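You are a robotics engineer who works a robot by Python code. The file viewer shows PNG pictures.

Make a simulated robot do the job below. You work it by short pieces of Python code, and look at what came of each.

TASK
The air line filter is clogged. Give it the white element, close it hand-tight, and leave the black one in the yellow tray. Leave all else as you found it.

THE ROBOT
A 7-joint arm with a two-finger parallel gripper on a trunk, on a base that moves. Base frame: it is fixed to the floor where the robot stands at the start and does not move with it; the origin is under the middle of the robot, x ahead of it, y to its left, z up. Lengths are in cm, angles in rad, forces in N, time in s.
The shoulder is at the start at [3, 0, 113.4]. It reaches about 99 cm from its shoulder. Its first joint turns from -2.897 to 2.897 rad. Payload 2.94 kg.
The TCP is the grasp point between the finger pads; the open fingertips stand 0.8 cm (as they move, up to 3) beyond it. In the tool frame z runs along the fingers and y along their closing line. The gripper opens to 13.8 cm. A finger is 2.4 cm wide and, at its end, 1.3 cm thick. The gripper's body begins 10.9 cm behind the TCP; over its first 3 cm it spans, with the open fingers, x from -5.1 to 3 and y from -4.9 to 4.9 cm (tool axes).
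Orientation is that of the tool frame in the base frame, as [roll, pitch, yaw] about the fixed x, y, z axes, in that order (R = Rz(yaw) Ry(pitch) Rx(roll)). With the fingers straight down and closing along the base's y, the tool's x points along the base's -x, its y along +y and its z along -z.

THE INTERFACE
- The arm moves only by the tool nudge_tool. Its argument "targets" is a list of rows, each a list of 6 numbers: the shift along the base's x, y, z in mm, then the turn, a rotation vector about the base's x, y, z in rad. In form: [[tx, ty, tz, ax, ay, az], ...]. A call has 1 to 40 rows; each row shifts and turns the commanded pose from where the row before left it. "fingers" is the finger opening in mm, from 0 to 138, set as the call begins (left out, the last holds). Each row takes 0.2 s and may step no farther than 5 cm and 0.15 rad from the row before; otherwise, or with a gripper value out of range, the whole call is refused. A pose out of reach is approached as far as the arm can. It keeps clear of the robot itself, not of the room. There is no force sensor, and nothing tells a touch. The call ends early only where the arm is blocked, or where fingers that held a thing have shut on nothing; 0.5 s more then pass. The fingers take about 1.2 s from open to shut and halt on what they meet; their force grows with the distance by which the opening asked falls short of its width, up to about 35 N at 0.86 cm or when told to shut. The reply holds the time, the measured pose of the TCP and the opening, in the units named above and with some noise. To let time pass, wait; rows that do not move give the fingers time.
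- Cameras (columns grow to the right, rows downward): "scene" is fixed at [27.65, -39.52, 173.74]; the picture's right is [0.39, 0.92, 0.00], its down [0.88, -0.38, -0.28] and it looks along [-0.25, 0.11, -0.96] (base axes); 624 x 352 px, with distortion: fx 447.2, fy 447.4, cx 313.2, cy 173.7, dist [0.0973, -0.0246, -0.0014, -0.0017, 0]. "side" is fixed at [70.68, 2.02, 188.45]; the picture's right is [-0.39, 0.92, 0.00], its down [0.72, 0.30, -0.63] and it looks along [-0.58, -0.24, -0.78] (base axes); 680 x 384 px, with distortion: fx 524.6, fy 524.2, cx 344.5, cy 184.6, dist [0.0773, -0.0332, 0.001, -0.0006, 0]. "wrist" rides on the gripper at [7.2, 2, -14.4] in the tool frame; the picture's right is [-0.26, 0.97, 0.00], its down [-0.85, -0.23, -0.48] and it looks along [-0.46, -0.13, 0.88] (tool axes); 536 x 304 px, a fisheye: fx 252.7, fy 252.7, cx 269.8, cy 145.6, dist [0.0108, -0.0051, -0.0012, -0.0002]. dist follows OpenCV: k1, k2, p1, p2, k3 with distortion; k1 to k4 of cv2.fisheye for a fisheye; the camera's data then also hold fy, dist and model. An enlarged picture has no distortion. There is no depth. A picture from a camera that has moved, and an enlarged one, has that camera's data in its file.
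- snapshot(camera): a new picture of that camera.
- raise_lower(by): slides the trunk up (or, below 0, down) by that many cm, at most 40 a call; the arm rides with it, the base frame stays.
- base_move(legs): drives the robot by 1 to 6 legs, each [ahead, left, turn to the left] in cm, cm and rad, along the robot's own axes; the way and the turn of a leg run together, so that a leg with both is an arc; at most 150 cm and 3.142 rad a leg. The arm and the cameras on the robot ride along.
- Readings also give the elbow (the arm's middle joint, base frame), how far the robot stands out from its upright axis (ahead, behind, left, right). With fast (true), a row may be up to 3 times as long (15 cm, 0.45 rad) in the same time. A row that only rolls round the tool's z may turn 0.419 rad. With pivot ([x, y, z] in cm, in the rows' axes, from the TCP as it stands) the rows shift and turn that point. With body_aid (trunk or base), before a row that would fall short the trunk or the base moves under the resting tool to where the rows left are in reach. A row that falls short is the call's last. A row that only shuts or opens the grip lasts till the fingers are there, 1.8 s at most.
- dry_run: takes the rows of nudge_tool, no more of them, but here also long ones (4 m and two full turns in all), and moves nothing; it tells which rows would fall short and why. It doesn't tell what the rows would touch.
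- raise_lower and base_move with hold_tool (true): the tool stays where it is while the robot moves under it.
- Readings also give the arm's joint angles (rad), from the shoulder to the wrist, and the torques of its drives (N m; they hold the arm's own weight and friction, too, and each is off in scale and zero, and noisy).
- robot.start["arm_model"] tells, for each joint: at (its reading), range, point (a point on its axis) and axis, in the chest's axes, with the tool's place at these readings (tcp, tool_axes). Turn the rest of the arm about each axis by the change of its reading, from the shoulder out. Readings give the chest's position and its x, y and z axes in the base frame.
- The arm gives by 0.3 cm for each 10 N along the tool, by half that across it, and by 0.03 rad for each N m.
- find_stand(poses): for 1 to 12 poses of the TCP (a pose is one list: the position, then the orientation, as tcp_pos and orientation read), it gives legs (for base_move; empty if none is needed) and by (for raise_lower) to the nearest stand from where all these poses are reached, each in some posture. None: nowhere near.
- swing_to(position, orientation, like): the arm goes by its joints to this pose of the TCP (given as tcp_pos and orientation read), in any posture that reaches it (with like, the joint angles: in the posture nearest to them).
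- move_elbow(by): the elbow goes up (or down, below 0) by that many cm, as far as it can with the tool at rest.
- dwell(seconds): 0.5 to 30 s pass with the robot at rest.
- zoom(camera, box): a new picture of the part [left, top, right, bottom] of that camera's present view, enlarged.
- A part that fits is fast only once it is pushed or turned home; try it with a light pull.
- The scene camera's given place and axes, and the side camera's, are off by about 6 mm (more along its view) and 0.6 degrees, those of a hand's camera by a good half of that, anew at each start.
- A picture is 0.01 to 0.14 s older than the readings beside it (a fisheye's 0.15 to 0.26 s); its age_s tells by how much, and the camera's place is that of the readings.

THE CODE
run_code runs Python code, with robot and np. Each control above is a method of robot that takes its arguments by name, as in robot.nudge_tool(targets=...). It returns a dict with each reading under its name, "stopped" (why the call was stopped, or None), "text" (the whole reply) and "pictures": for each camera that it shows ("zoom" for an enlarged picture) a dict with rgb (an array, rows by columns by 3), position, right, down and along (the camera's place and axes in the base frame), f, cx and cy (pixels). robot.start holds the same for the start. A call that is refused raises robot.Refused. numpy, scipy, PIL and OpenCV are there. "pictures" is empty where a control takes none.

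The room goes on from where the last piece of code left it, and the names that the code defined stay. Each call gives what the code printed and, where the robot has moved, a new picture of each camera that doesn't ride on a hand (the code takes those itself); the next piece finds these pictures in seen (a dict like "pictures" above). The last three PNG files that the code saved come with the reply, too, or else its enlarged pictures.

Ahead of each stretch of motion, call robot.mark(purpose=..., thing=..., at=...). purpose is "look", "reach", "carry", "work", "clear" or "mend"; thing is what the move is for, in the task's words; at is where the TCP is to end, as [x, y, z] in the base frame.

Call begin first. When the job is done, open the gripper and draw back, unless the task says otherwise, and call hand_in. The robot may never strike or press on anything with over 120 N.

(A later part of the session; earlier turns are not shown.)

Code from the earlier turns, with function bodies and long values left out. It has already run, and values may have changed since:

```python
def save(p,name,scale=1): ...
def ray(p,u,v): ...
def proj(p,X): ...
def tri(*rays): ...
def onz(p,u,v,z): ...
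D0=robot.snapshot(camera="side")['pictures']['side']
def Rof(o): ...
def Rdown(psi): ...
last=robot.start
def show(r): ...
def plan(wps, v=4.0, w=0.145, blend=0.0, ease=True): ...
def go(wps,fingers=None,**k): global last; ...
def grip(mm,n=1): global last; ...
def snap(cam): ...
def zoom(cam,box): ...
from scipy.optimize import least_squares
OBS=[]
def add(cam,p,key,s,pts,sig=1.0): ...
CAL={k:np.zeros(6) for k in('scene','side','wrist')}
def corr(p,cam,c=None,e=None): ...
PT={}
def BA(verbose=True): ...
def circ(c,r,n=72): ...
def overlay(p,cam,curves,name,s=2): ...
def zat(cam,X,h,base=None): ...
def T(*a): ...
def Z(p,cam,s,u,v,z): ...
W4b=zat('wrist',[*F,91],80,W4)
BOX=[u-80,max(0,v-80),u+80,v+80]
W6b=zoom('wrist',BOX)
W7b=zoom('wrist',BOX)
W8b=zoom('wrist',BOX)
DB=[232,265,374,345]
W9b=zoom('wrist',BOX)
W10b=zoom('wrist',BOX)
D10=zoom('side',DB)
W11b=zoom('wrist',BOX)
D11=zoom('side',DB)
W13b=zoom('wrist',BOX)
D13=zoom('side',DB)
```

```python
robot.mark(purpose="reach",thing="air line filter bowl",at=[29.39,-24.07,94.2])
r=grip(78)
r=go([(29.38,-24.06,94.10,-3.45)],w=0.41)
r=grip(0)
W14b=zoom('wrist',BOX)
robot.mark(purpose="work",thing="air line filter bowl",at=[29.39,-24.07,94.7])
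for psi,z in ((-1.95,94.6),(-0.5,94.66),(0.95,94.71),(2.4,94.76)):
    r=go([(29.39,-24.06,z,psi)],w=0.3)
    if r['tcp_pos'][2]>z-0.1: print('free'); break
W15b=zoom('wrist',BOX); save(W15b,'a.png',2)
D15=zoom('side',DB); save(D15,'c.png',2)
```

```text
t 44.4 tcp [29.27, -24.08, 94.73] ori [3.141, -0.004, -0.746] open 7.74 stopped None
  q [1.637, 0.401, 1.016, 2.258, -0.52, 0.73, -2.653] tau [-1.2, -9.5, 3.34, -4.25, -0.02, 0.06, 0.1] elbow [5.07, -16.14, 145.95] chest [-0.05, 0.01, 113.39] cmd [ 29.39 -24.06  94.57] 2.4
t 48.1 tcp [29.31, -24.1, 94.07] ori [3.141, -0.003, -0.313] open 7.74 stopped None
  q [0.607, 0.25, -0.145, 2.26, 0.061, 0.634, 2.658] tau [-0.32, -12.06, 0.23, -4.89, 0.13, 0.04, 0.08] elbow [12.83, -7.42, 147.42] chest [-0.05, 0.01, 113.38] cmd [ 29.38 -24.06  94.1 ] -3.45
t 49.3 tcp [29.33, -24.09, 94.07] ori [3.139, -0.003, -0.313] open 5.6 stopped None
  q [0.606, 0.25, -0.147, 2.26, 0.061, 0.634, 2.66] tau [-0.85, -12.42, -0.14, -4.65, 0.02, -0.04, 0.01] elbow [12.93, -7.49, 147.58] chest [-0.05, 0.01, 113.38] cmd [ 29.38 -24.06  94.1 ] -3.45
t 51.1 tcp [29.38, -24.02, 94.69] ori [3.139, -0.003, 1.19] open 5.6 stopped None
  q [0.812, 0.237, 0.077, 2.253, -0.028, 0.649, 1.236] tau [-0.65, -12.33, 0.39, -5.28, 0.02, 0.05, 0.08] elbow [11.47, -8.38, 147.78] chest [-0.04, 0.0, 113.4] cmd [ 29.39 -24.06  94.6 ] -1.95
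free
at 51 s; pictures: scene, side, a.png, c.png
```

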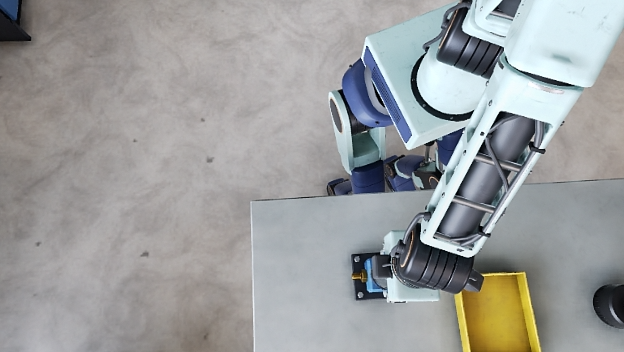

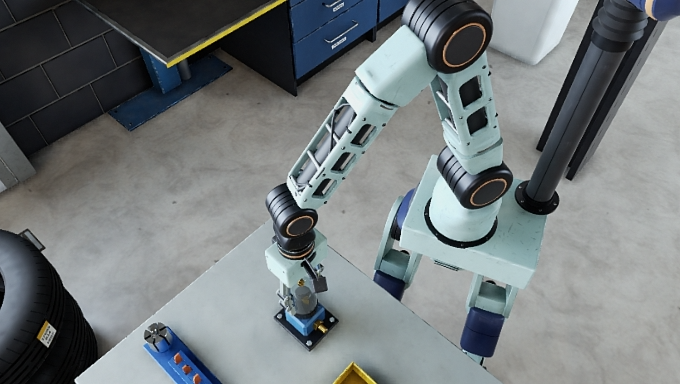

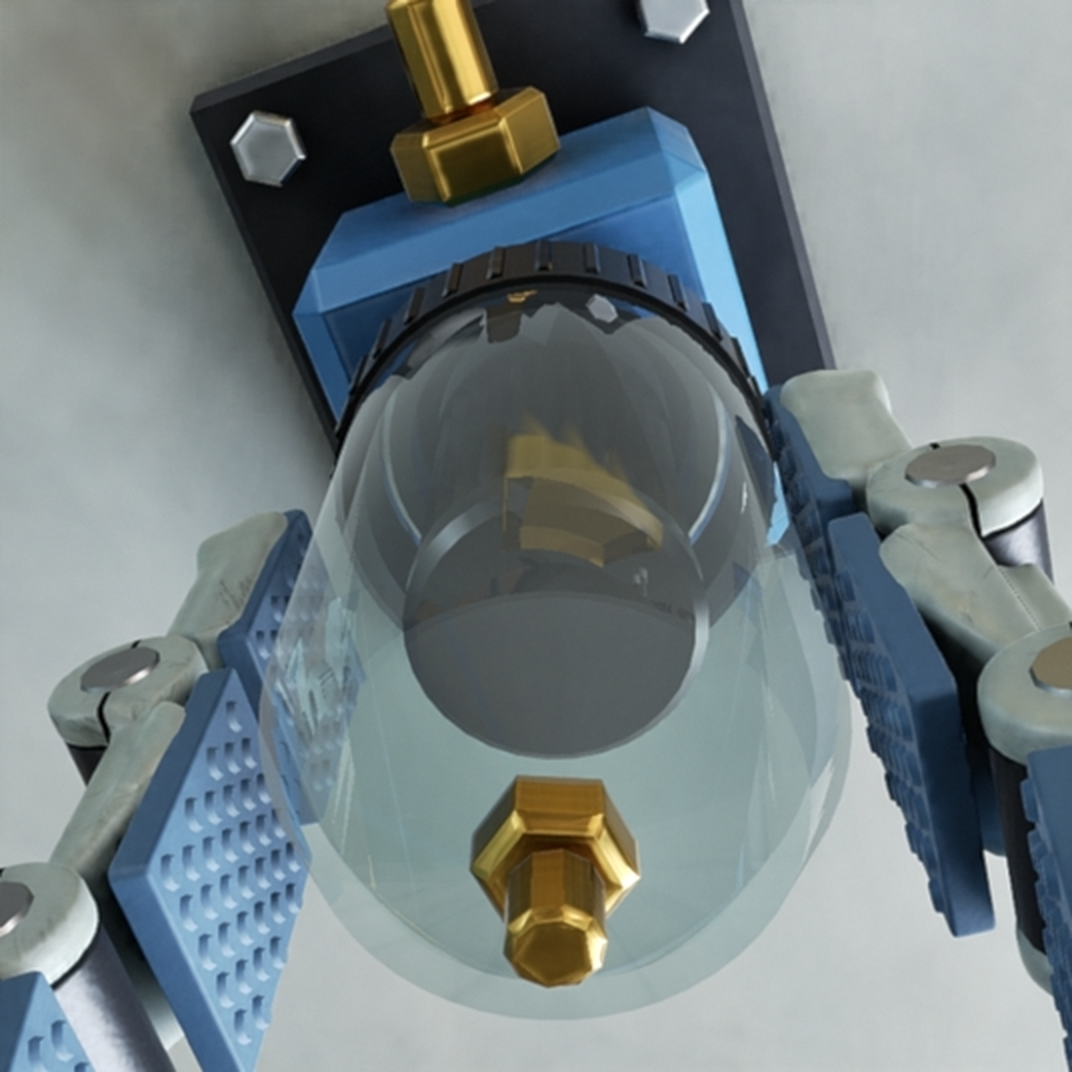

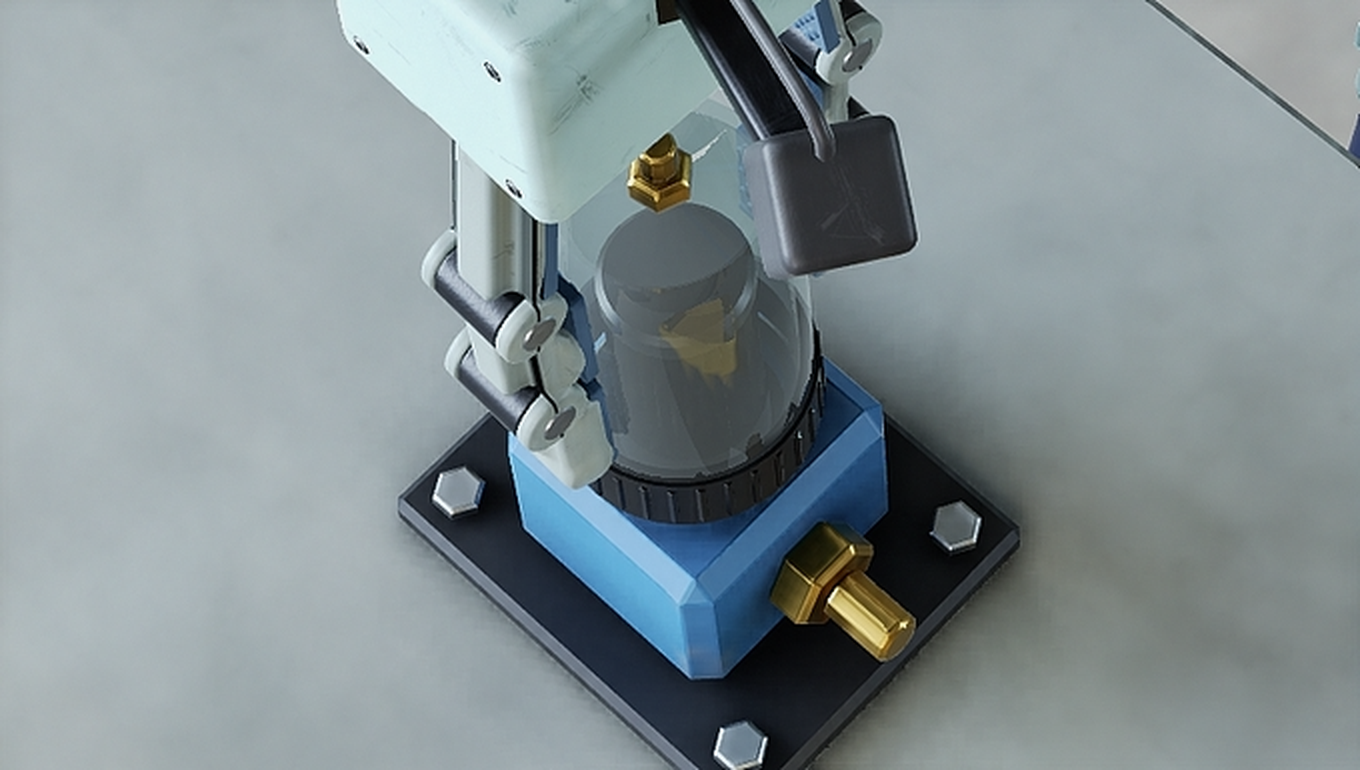

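```python
add('wrist',W10b,'w10',2,dict(B2=(389,35),B4=(826,120)))
add('wrist',W15b,'w15',2,dict(B2=(267,147)))
add('wrist',W9b,'w9',2,dict(B4=(238,213),B3=(785,76)))
s=BA()
F=PT['tip'][:2].copy()
robot.mark(purpose="carry",thing="air line filter bowl",at=[30,-39.5,87.2])
r=go([(29.39,-24.06,103.5,-1.95),(30,-39.5,102,-1.95),(30,-39.5,89.5,-1.95)],v=3,blend=3)
W16=snap('wrist'); save(W16,'w.png',2)
D16=zat('side',[30,-33,88],45); save(D16,'c.png',2)
S16=zoom('scene',[355,243,420,303]); save(S16,'b.png',2)
```

```text
cost 70.6159747640166 n 185 max 3.8529849318509832
scene [0.3443, -0.0591, -0.0874, -0.009, 0.0104, -0.0075]
side [0.0601, 0.3188, -0.143, 0.0008, 0.0017, 0.002]
wrist [-0.0501, 0.0373, -0.0766, 0.0053, -0.0056, -0.0036]
B1 [ 24.715 -27.156  82.919] [0.029 0.025 0.283]
B2 [ 27.565 -18.78   82.918] [0.029 0.031 0.283]
B3 [ 31.116 -29.391  82.919] [0.027 0.029 0.284]
B4 [ 34.033 -21.038  82.919] [0.031 0.032 0.283]
TC [  5.043 -42.418  81.484] [0.125 0.113 0.34 ]
TF [ 57.613 -60.928  81.483] [0.19  0.226 0.341]
tip [ 29.356 -24.076  98.598] [0.023 0.023 0.25 ]
t 54.2 tcp [30.15, -39.58, 89.51] ori [3.139, 0.0, 1.186] open 5.6 stopped None
  q [0.979, 0.59, 0.009, 1.857, -0.005, 0.695, 0.988] tau [-0.57, -18.17, 0.17, -5.1, 0.05, -0.11, -0.02] elbow [16.08, -19.2, 141.45] chest [-0.05, 0.01, 113.36] cmd [ 30.  -39.5  89.5] -1.95
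at 54 s; pictures: scene, side, w.png, c.png, b.png
```

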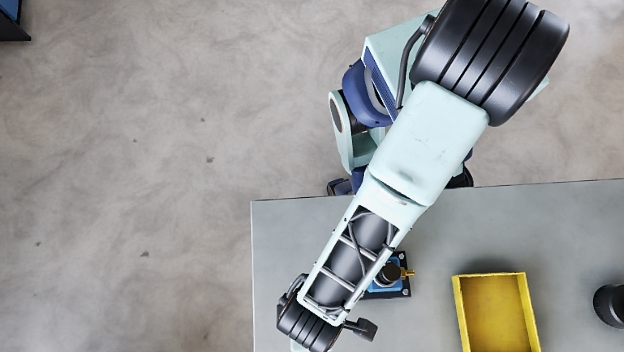

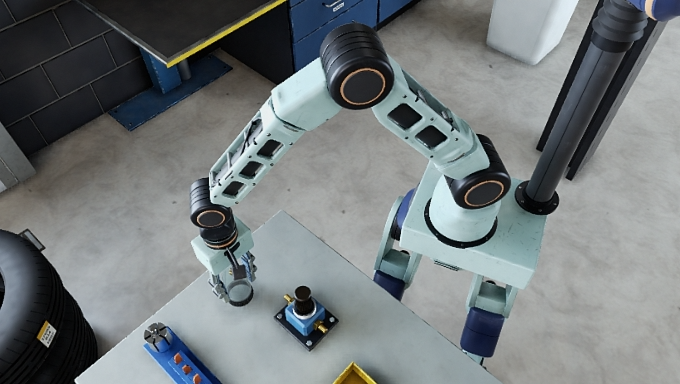

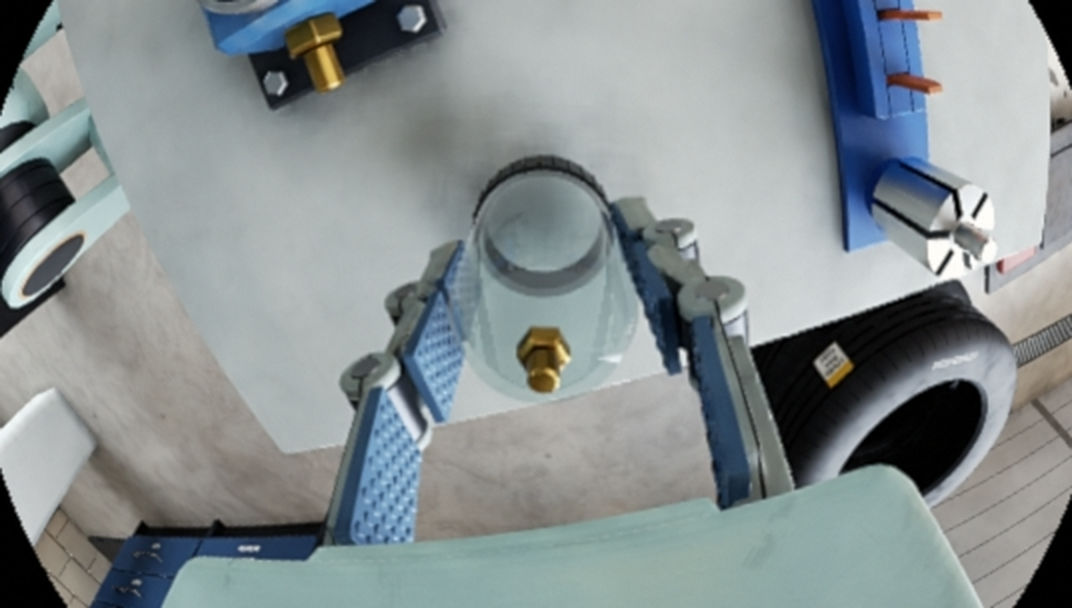

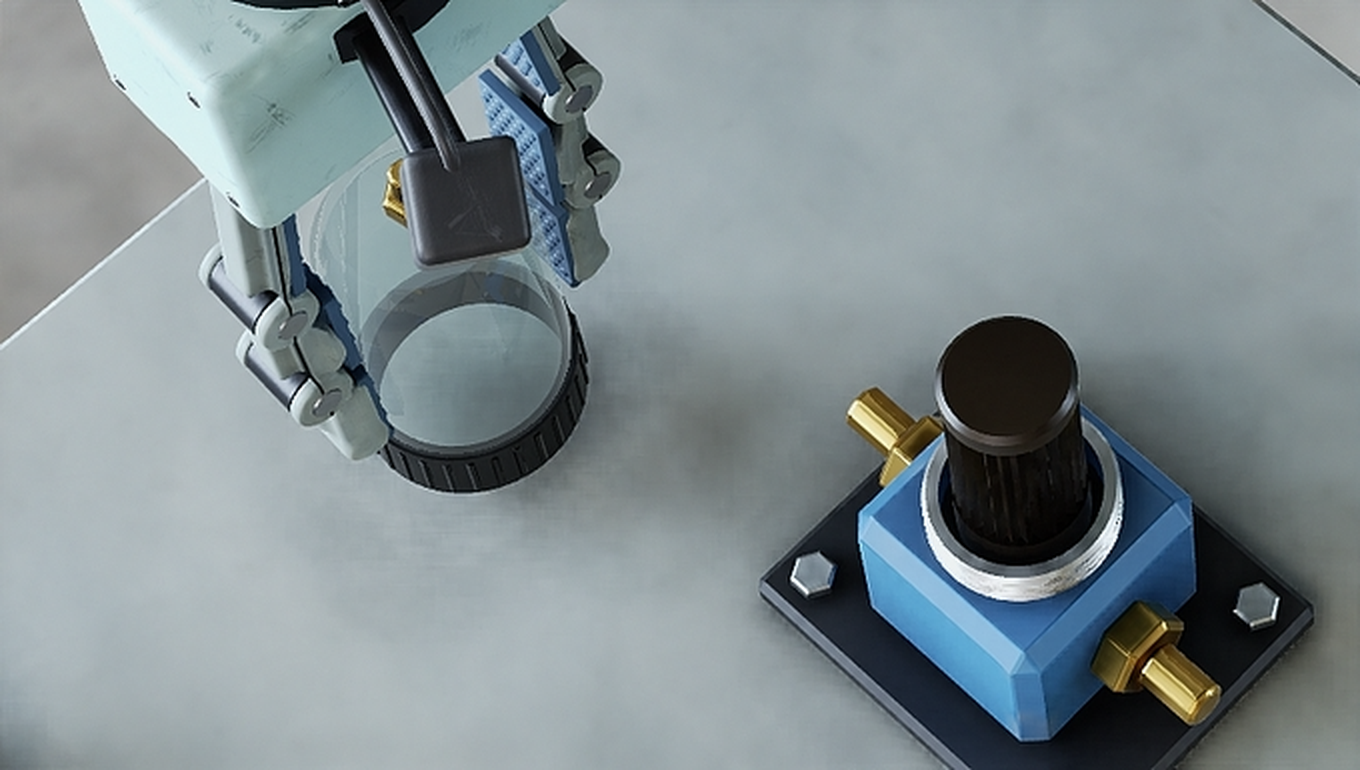

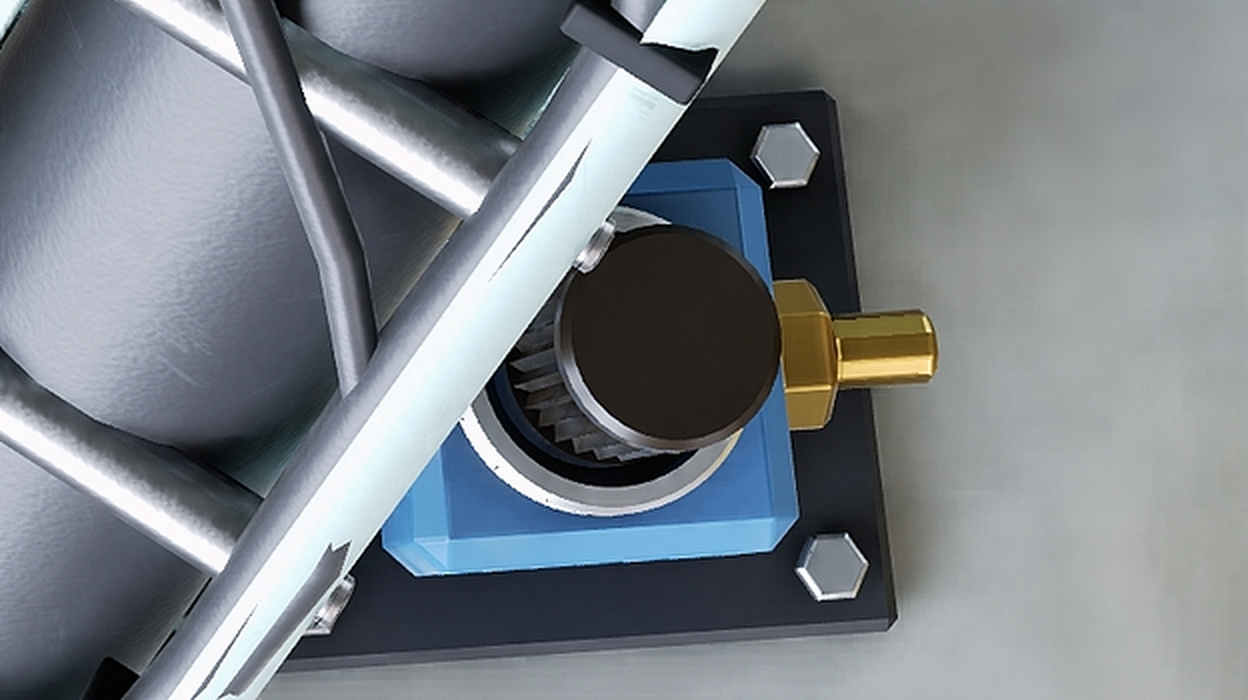

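```python
for o,e in zip(OBS,s.fun[:2*len(OBS)].reshape(-1,2)):
    if np.abs(e).max()>1.5: print(o[0],o[2],o[3],e)
print('head top',T((D16,'side',2,1022,651),(S16,'scene',2,779,517),(W4b,'wrist',2,327,313)))
print('elem top',T((D16,'side',2,1007,375),(S16,'scene',2,675,336)))
print('B3',T((D16,'side',2,812,572),(W16,'wrist',2,411,19)),'B1',Z(W16,'wrist',2,274,82,82.92))
print('TC',T((D0,'side',2,563,420),(W16,'wrist',2,283,452)))
p=np.array(last['tcp_pos'])
cv=[circ([*F,94.2],1.5),circ([*F,89.3],2.3),circ([*F,87.95],2.45),circ([*F,88.9],1.7),circ([p[0],p[1],p[2]-5.55],2.97)]
overlay(D16,'side',cv,'a.png');overlay(S16,'scene',cv,'b.png')
D16e=zoom('side',[272,272,336,336]); overlay(D16e,'side',cv[:3],'c.png')
```

```text
wrist w2 B2 [-1.351 -1.625]
wrist w3 B1 [ 0.515 -2.214]
wrist w3 B4 [-0.358  2.145]
wrist w7 B1 [ 0.608 -3.718]
wrist w7 B2 [-0.522  3.853]
wrist w8 B4 [-1.073 -3.791]
wrist w8 B1 [0.573 2.998]
head top (array([ 32.662, -22.541,  87.426]), [0.03, 0.14, 0.14])
elem top (array([ 29.373, -24.042,  94.384]), [0.01, 0.01])
B3 (array([ 31.157, -29.289,  83.261]), [0.08, 0.08]) B1 [ 24.573 -26.82   82.92 ]
TC (array([  5.558, -42.059,  82.208]), [0.11, 0.11])
at 54 s; pictures: a.png, b.png, c.png
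```

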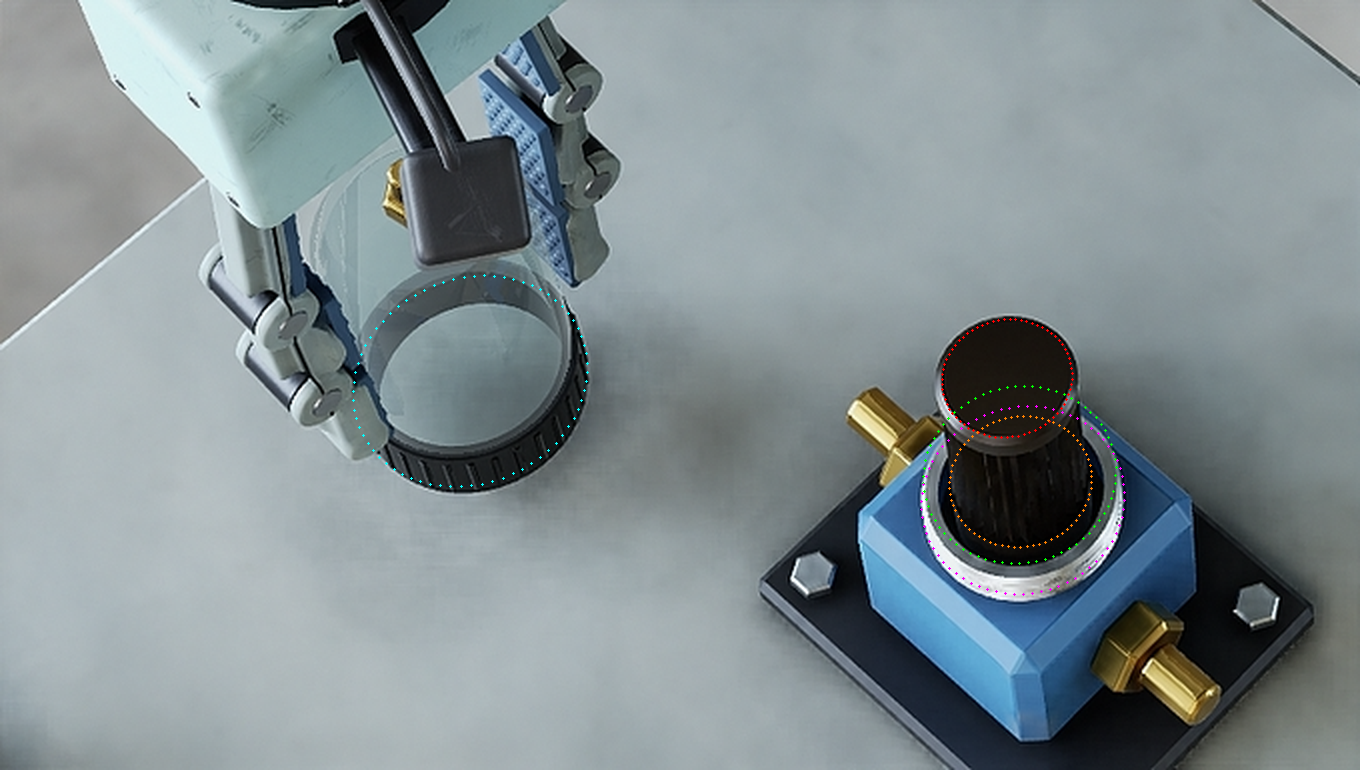

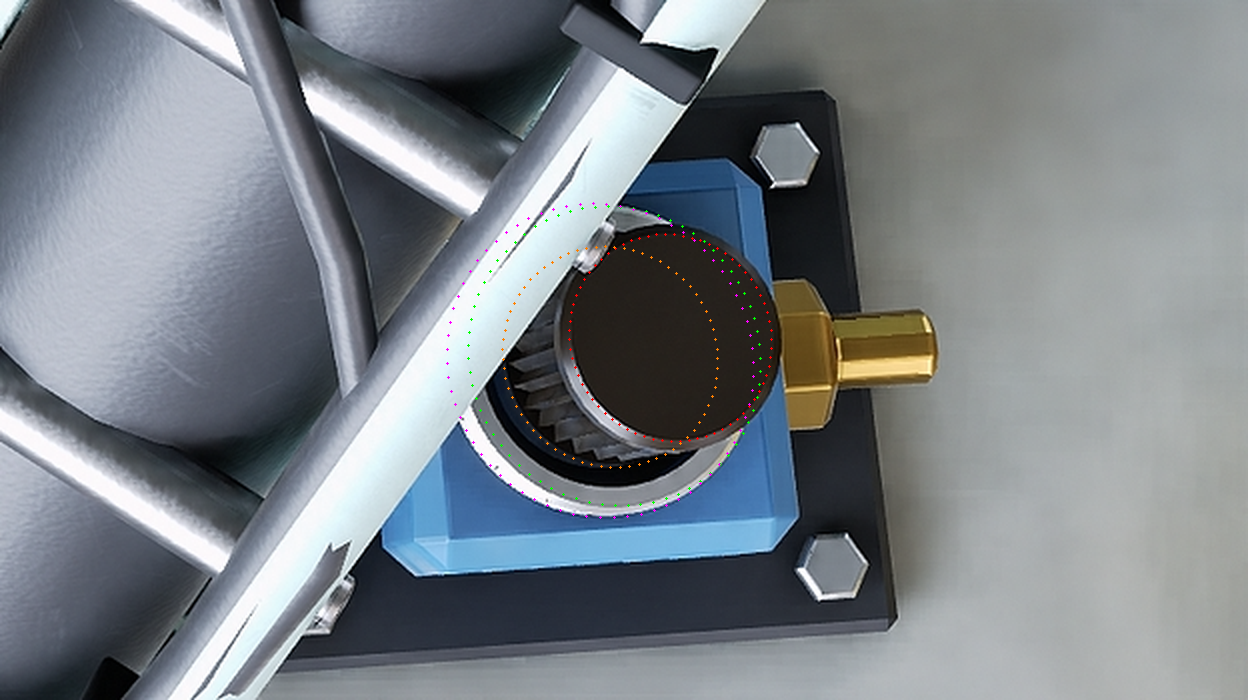

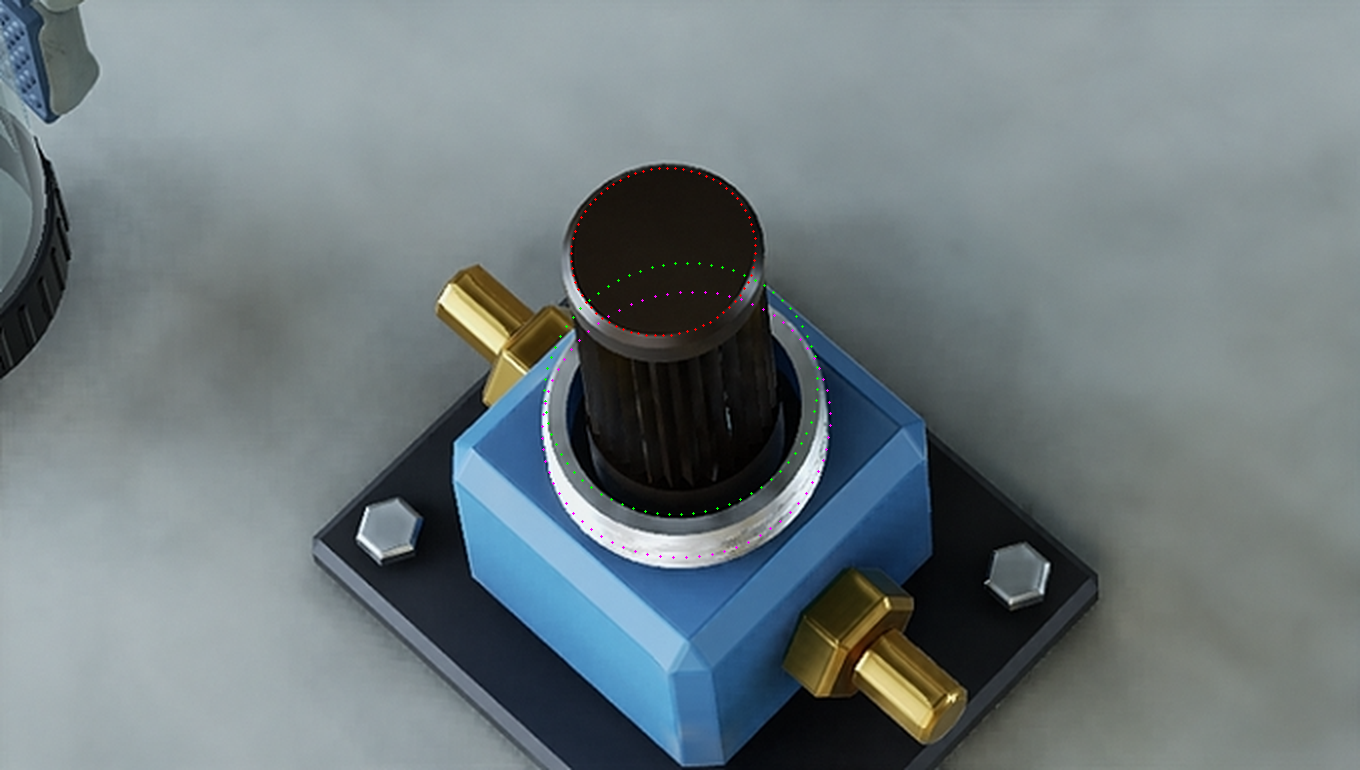

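```python
def BA(verbose=True):
    names=sorted({o[3] for o in OBS}); keys=sorted({o[2] for o in OBS if o[2]}); cams=['scene','side','wrist']
    X0=[tri(*[ray(corr(o[1],o[0]),o[4],o[5]) for o in OBS if o[3]==n])[0] for n in names]
    x0=np.r_[np.zeros(18+6*len(keys)),np.ravel(X0)]
    def un(x):
        return dict(zip(cams,x[:18].reshape(3,6))),dict(zip(keys,x[18:18+6*len(keys)].reshape(-1,6))),dict(zip(names,x[18+6*len(keys):].reshape(-1,3)))
    def res(x):
        c,e,X=un(x); R=[]; cache={}
        for cam,p,key,n,u,v,s in OBS:
            if id(p) not in cache: cache[id(p)]=corr(p,cam,c[cam],e.get(key))
            R+=list((proj(cache[id(p)],X[n])[0]-[u,v])/s)
        for k in cams:
            m=0.55 if k=='wrist' else 1
            R+=list(c[k]/(m*np.array([.35,.35,.6,.006,.006,.006])))
        for k in keys: R+=list(e[k]/np.array([.06,.06,.05,.0015,.0015,.008]))
        zb=np.mean([X[b][2] for b in('B1','B2','B3','B4')]); cb=np.mean([X[b] for b in('B1','B2','B3','B4')],0)
        R+=[(X[b][2]-zb)/0.01 for b in('B1','B2','B3','B4')]+list((X['tip'][:2]-cb[:2])/0.02)+[(X['TC'][2]-X['TF'][2])/0.02]
        return np.array(R)
    s=least_squares(res,x0); c,e,X=un(s.x); CAL.update(c); PT.update(X)
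    sd=np.sqrt(np.diag(np.linalg.inv(s.jac.T@s.jac))); _,_,SX=un(sd)
    if verbose:
        print('cost',s.cost,'n',len(s.fun),'max',np.abs(s.fun).max()); 
        for k in cams: print(k,np.round(c[k],4).tolist())
        for n in names: print(n,X[n],SX[n])
    return s
add('wrist',W16,'w16',2,dict(B3=(411,19),B1=(274,82),TC=(283,452)))
s=BA(); F=PT['tip'][:2].copy()
robot.mark(purpose="carry",thing="air line filter bowl",at=[30,-39.5,87.6])
r=go([(30,-39.5,87.5,-1.95)],v=0.7)
D17=zat('side',[30,-33,88],45); save(D17,'c.png',2)
```

```text
cost 36.0752971956091 n 197 max 2.7757049653705255
scene [0.3855, -0.0358, 0.1037, -0.0089, 0.0107, -0.0066]
side [0.0604, 0.3121, 0.1712, 0.001, 0.0012, 0.0019]
wrist [-0.0281, 0.1038, -0.1119, 0.0049, -0.0059, -0.0017]
B1 [ 24.712 -27.143  83.167] [0.032 0.03  0.275]
B2 [ 27.589 -18.826  83.166] [0.034 0.036 0.275]
B3 [ 31.109 -29.375  83.168] [0.03  0.032 0.275]
B4 [ 33.999 -21.078  83.167] [0.036 0.037 0.275]
TC [  5.161 -42.403  81.75 ] [0.126 0.111 0.316]
TF [ 57.538 -60.731  81.749] [0.19  0.224 0.316]
tip [ 29.351 -24.09   98.76 ] [0.028 0.029 0.246]
t 55.2 tcp [29.97, -39.63, 88.09] ori [3.141, 0.0, 1.186] open 5.6 stopped None
  q [0.976, 0.621, 0.005, 1.857, -0.002, 0.665, 0.984] tau [-0.41, -11.96, 0.09, -3.27, 0.01, -0.55, 0.09] elbow [16.21, -19.78, 140.68] chest [-0.08, 0.04, 113.44] cmd [ 30.  -39.5  87.5] -1.95
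at 55 s; pictures: scene, side, c.png
```

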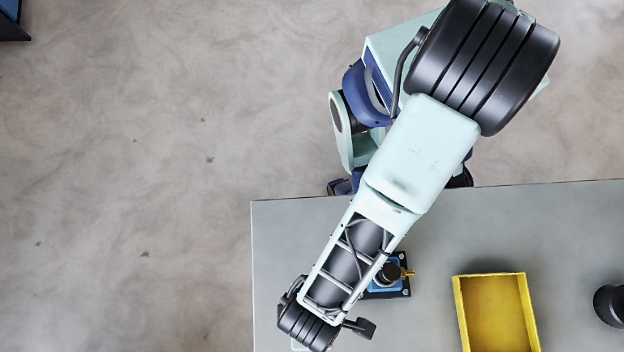

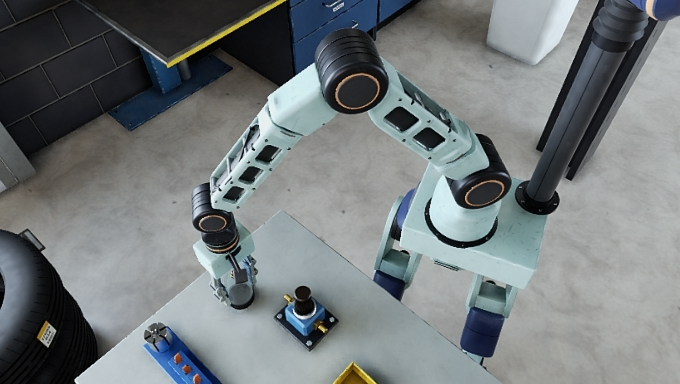

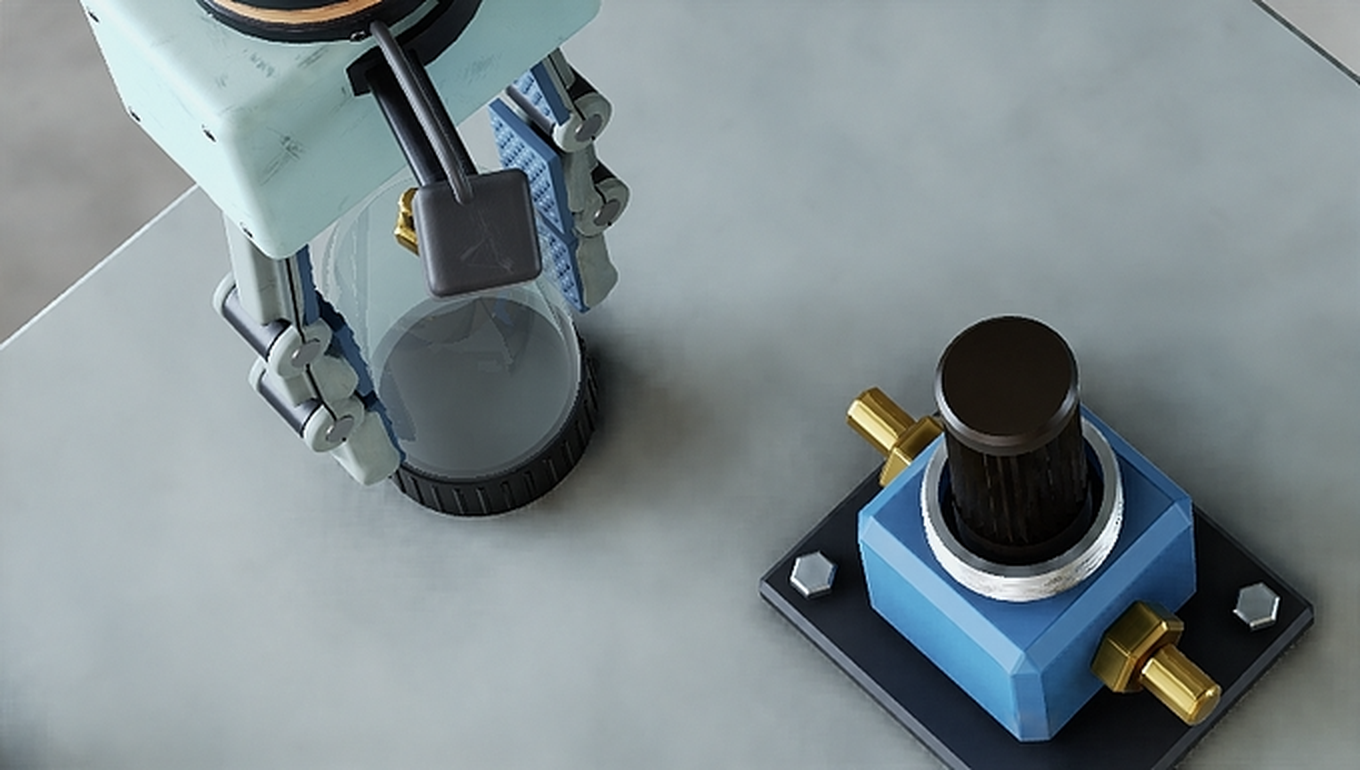

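```python
BOWL=np.array(last['tcp_pos'])
W17b=zoom('wrist',BOX)
robot.mark(purpose="clear",thing="air line filter bowl",at=[30,-39.55,100.5])
r=go([(30,-39.55,88.05,-1.95)],fingers=78,v=0.2,ease=False)
W18b=zoom('wrist',BOX)
robot.mark(purpose="reach",thing="black element",at=[29.36,-24.08,94.0])
r=go([(30,-39.55,101.5,-1.4),(29.36,-24.07,101.5,-0.6),(29.36,-24.07,94.0,-0.3)],v=3.2,blend=3.5)
W19b=zoom('wrist',BOX); save(W19b,'a.png',2)
D19=zat('side',[30,-33,88],45); save(D19,'c.png',2)
S19=zat('scene',[30,-39.6,88],30); save(S19,'b.png',1.5)
```

```text
t 56.1 tcp [29.91, -39.67, 88.01] ori [3.139, 0.0, 1.186] open 7.85 stopped None
  q [0.997, 0.62, 0.028, 1.861, -0.024, 0.661, 1.0] tau [-0.12, -18.58, 0.36, -4.95, 0.08, 0.04, -0.02] elbow [15.91, -19.76, 140.56] chest [-0.02, -0.1, 113.39] cmd [ 30.   -39.55  88.05] -1.95
t 59.2 tcp [29.34, -24.0, 94.06] ori [-3.138, -0.003, 2.834] open 7.85 stopped None
  q [1.086, 0.269, 0.386, 2.26, -0.175, 0.641, -0.267] tau [-0.86, -12.75, 0.99, -4.84, 0.08, -0.07, 0.08] elbow [9.97, -10.65, 147.23] chest [-0.04, 0.01, 113.51] cmd [ 29.36 -24.07  94.  ] -0.3
at 59 s; pictures: scene, side, a.png, c.png, b.png
```

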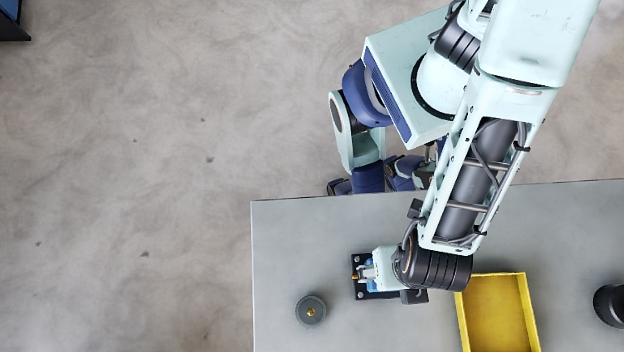

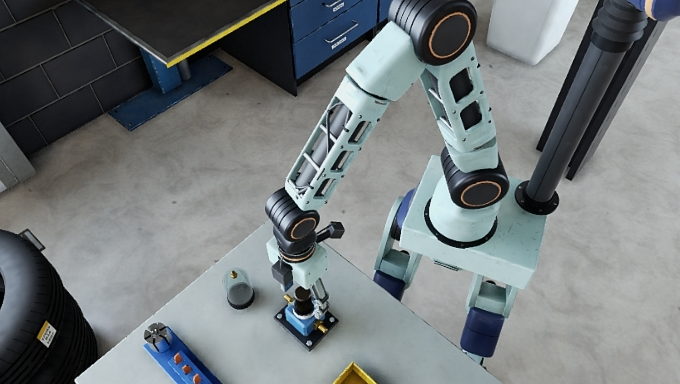

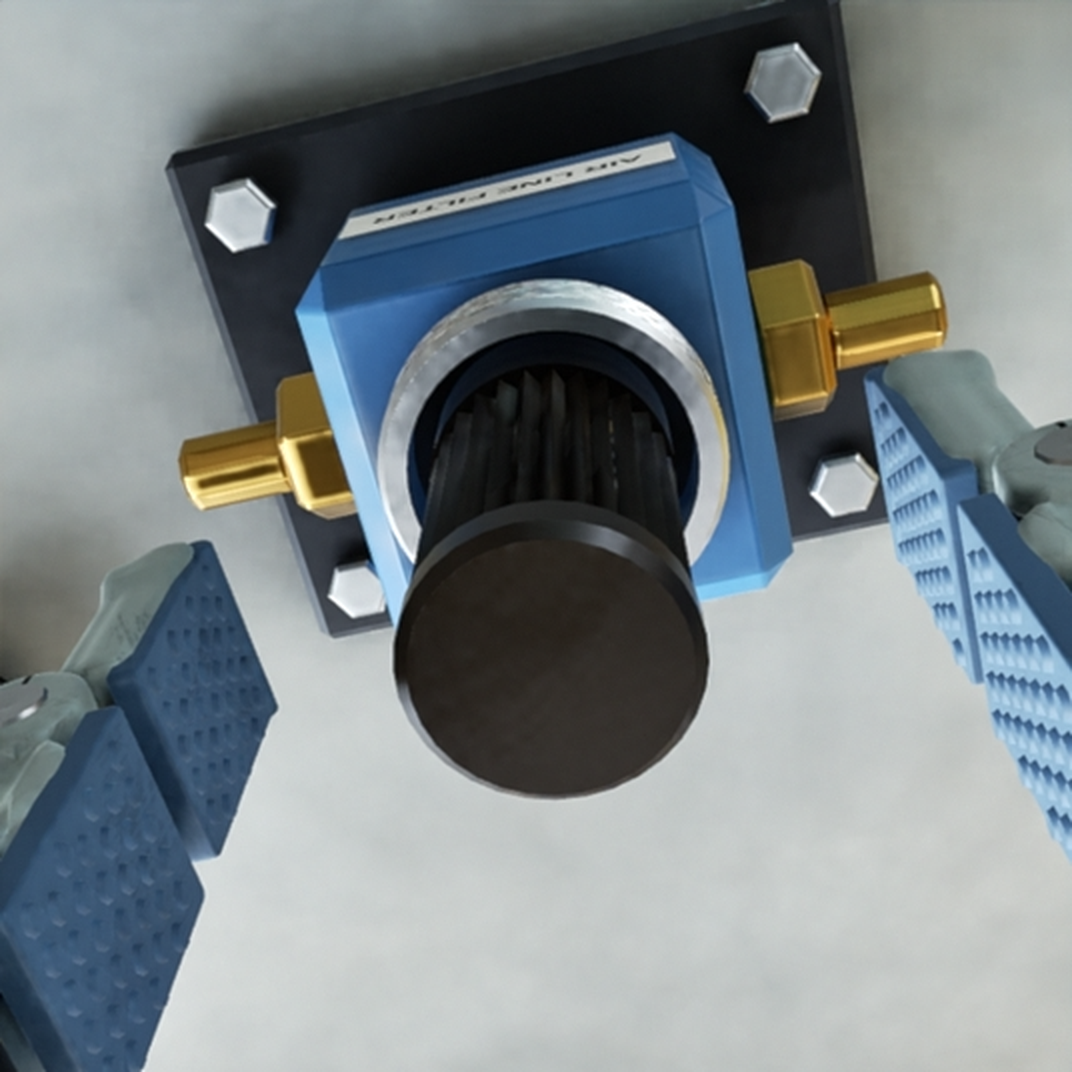

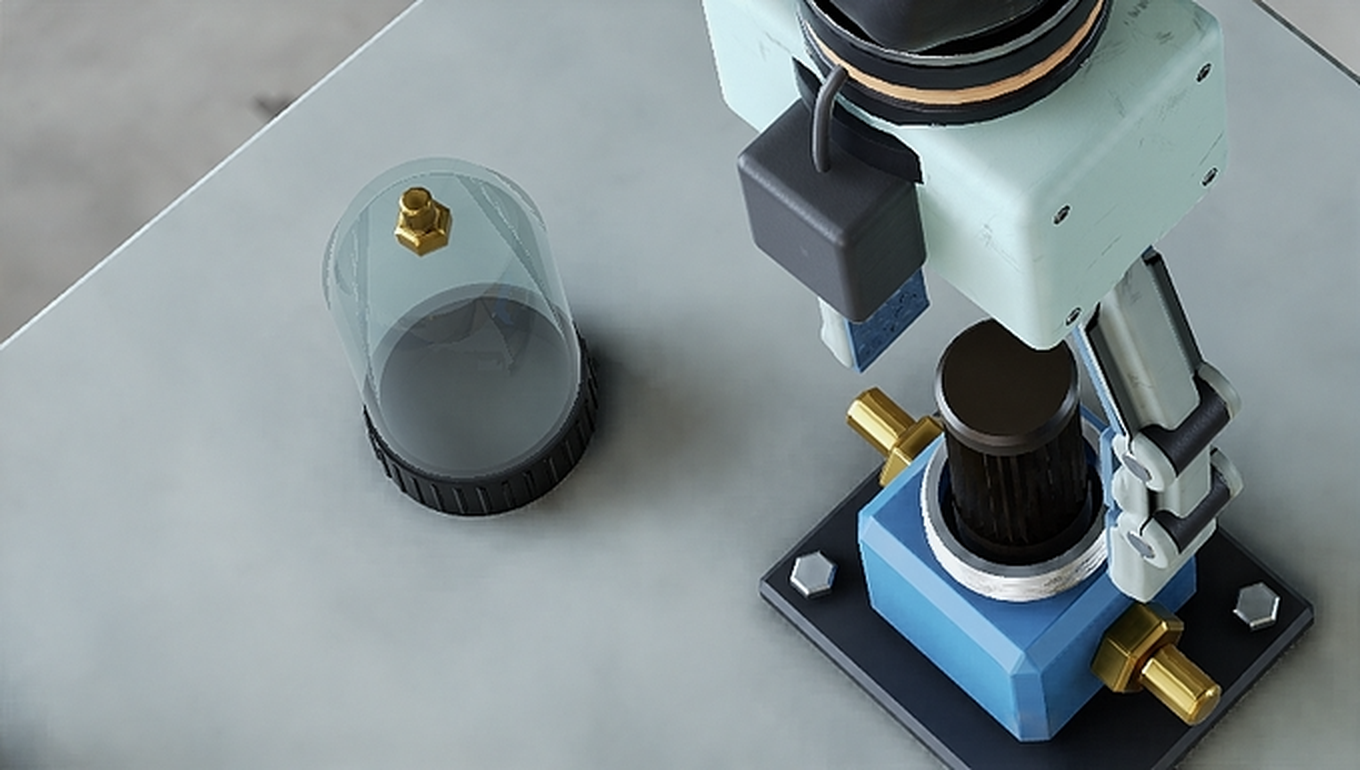

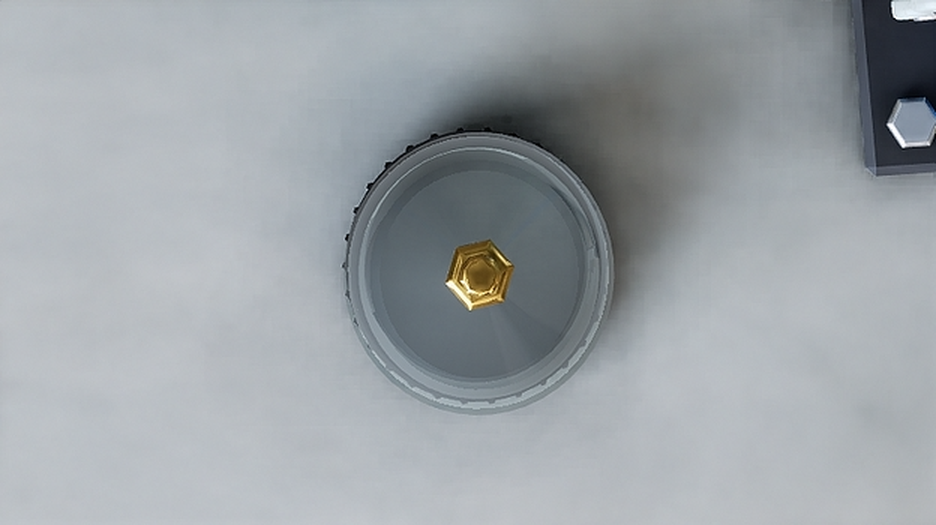

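```python
robot.mark(purpose="work",thing="black element",at=[29.36,-24.08,95.0])
r=grip(0)
W20b=zoom('wrist',BOX); save(W20b,'a.png',2)
r=go([(29.36,-24.07,94.9,-0.3)],v=0.3,ease=False)
W21b=zoom('wrist',BOX); save(W21b,'b.png',2)
D21=zoom('side',[272,272,336,336]); save(D21,'c.png',2)
```

```text
t 60.1 tcp [29.33, -24.04, 94.1] ori [-3.138, -0.003, 2.837] open 3.25 stopped None
  q [1.087, 0.267, 0.384, 2.26, -0.175, 0.641, -0.267] tau [-0.29, -11.35, 1.39, -4.7, 0.18, 0.13, -0.02] elbow [9.97, -10.82, 147.16] chest [-0.04, 0.02, 113.51] cmd [ 29.36 -24.07  94.  ] -0.3
t 61.1 tcp [29.34, -24.05, 94.11] ori [-3.138, -0.005, 2.837] open 3.25 stopped None
  q [1.086, 0.264, 0.384, 2.26, -0.173, 0.646, -0.269] tau [-1.63, -22.14, 2.3, -9.86, 0.18, -0.17, 0.09] elbow [9.75, -10.22, 147.22] chest [0.17, -0.09, 113.4] cmd [ 29.36 -24.07  94.9 ] -0.3
at 61 s; pictures: scene, side, a.png, b.png, c.png
```

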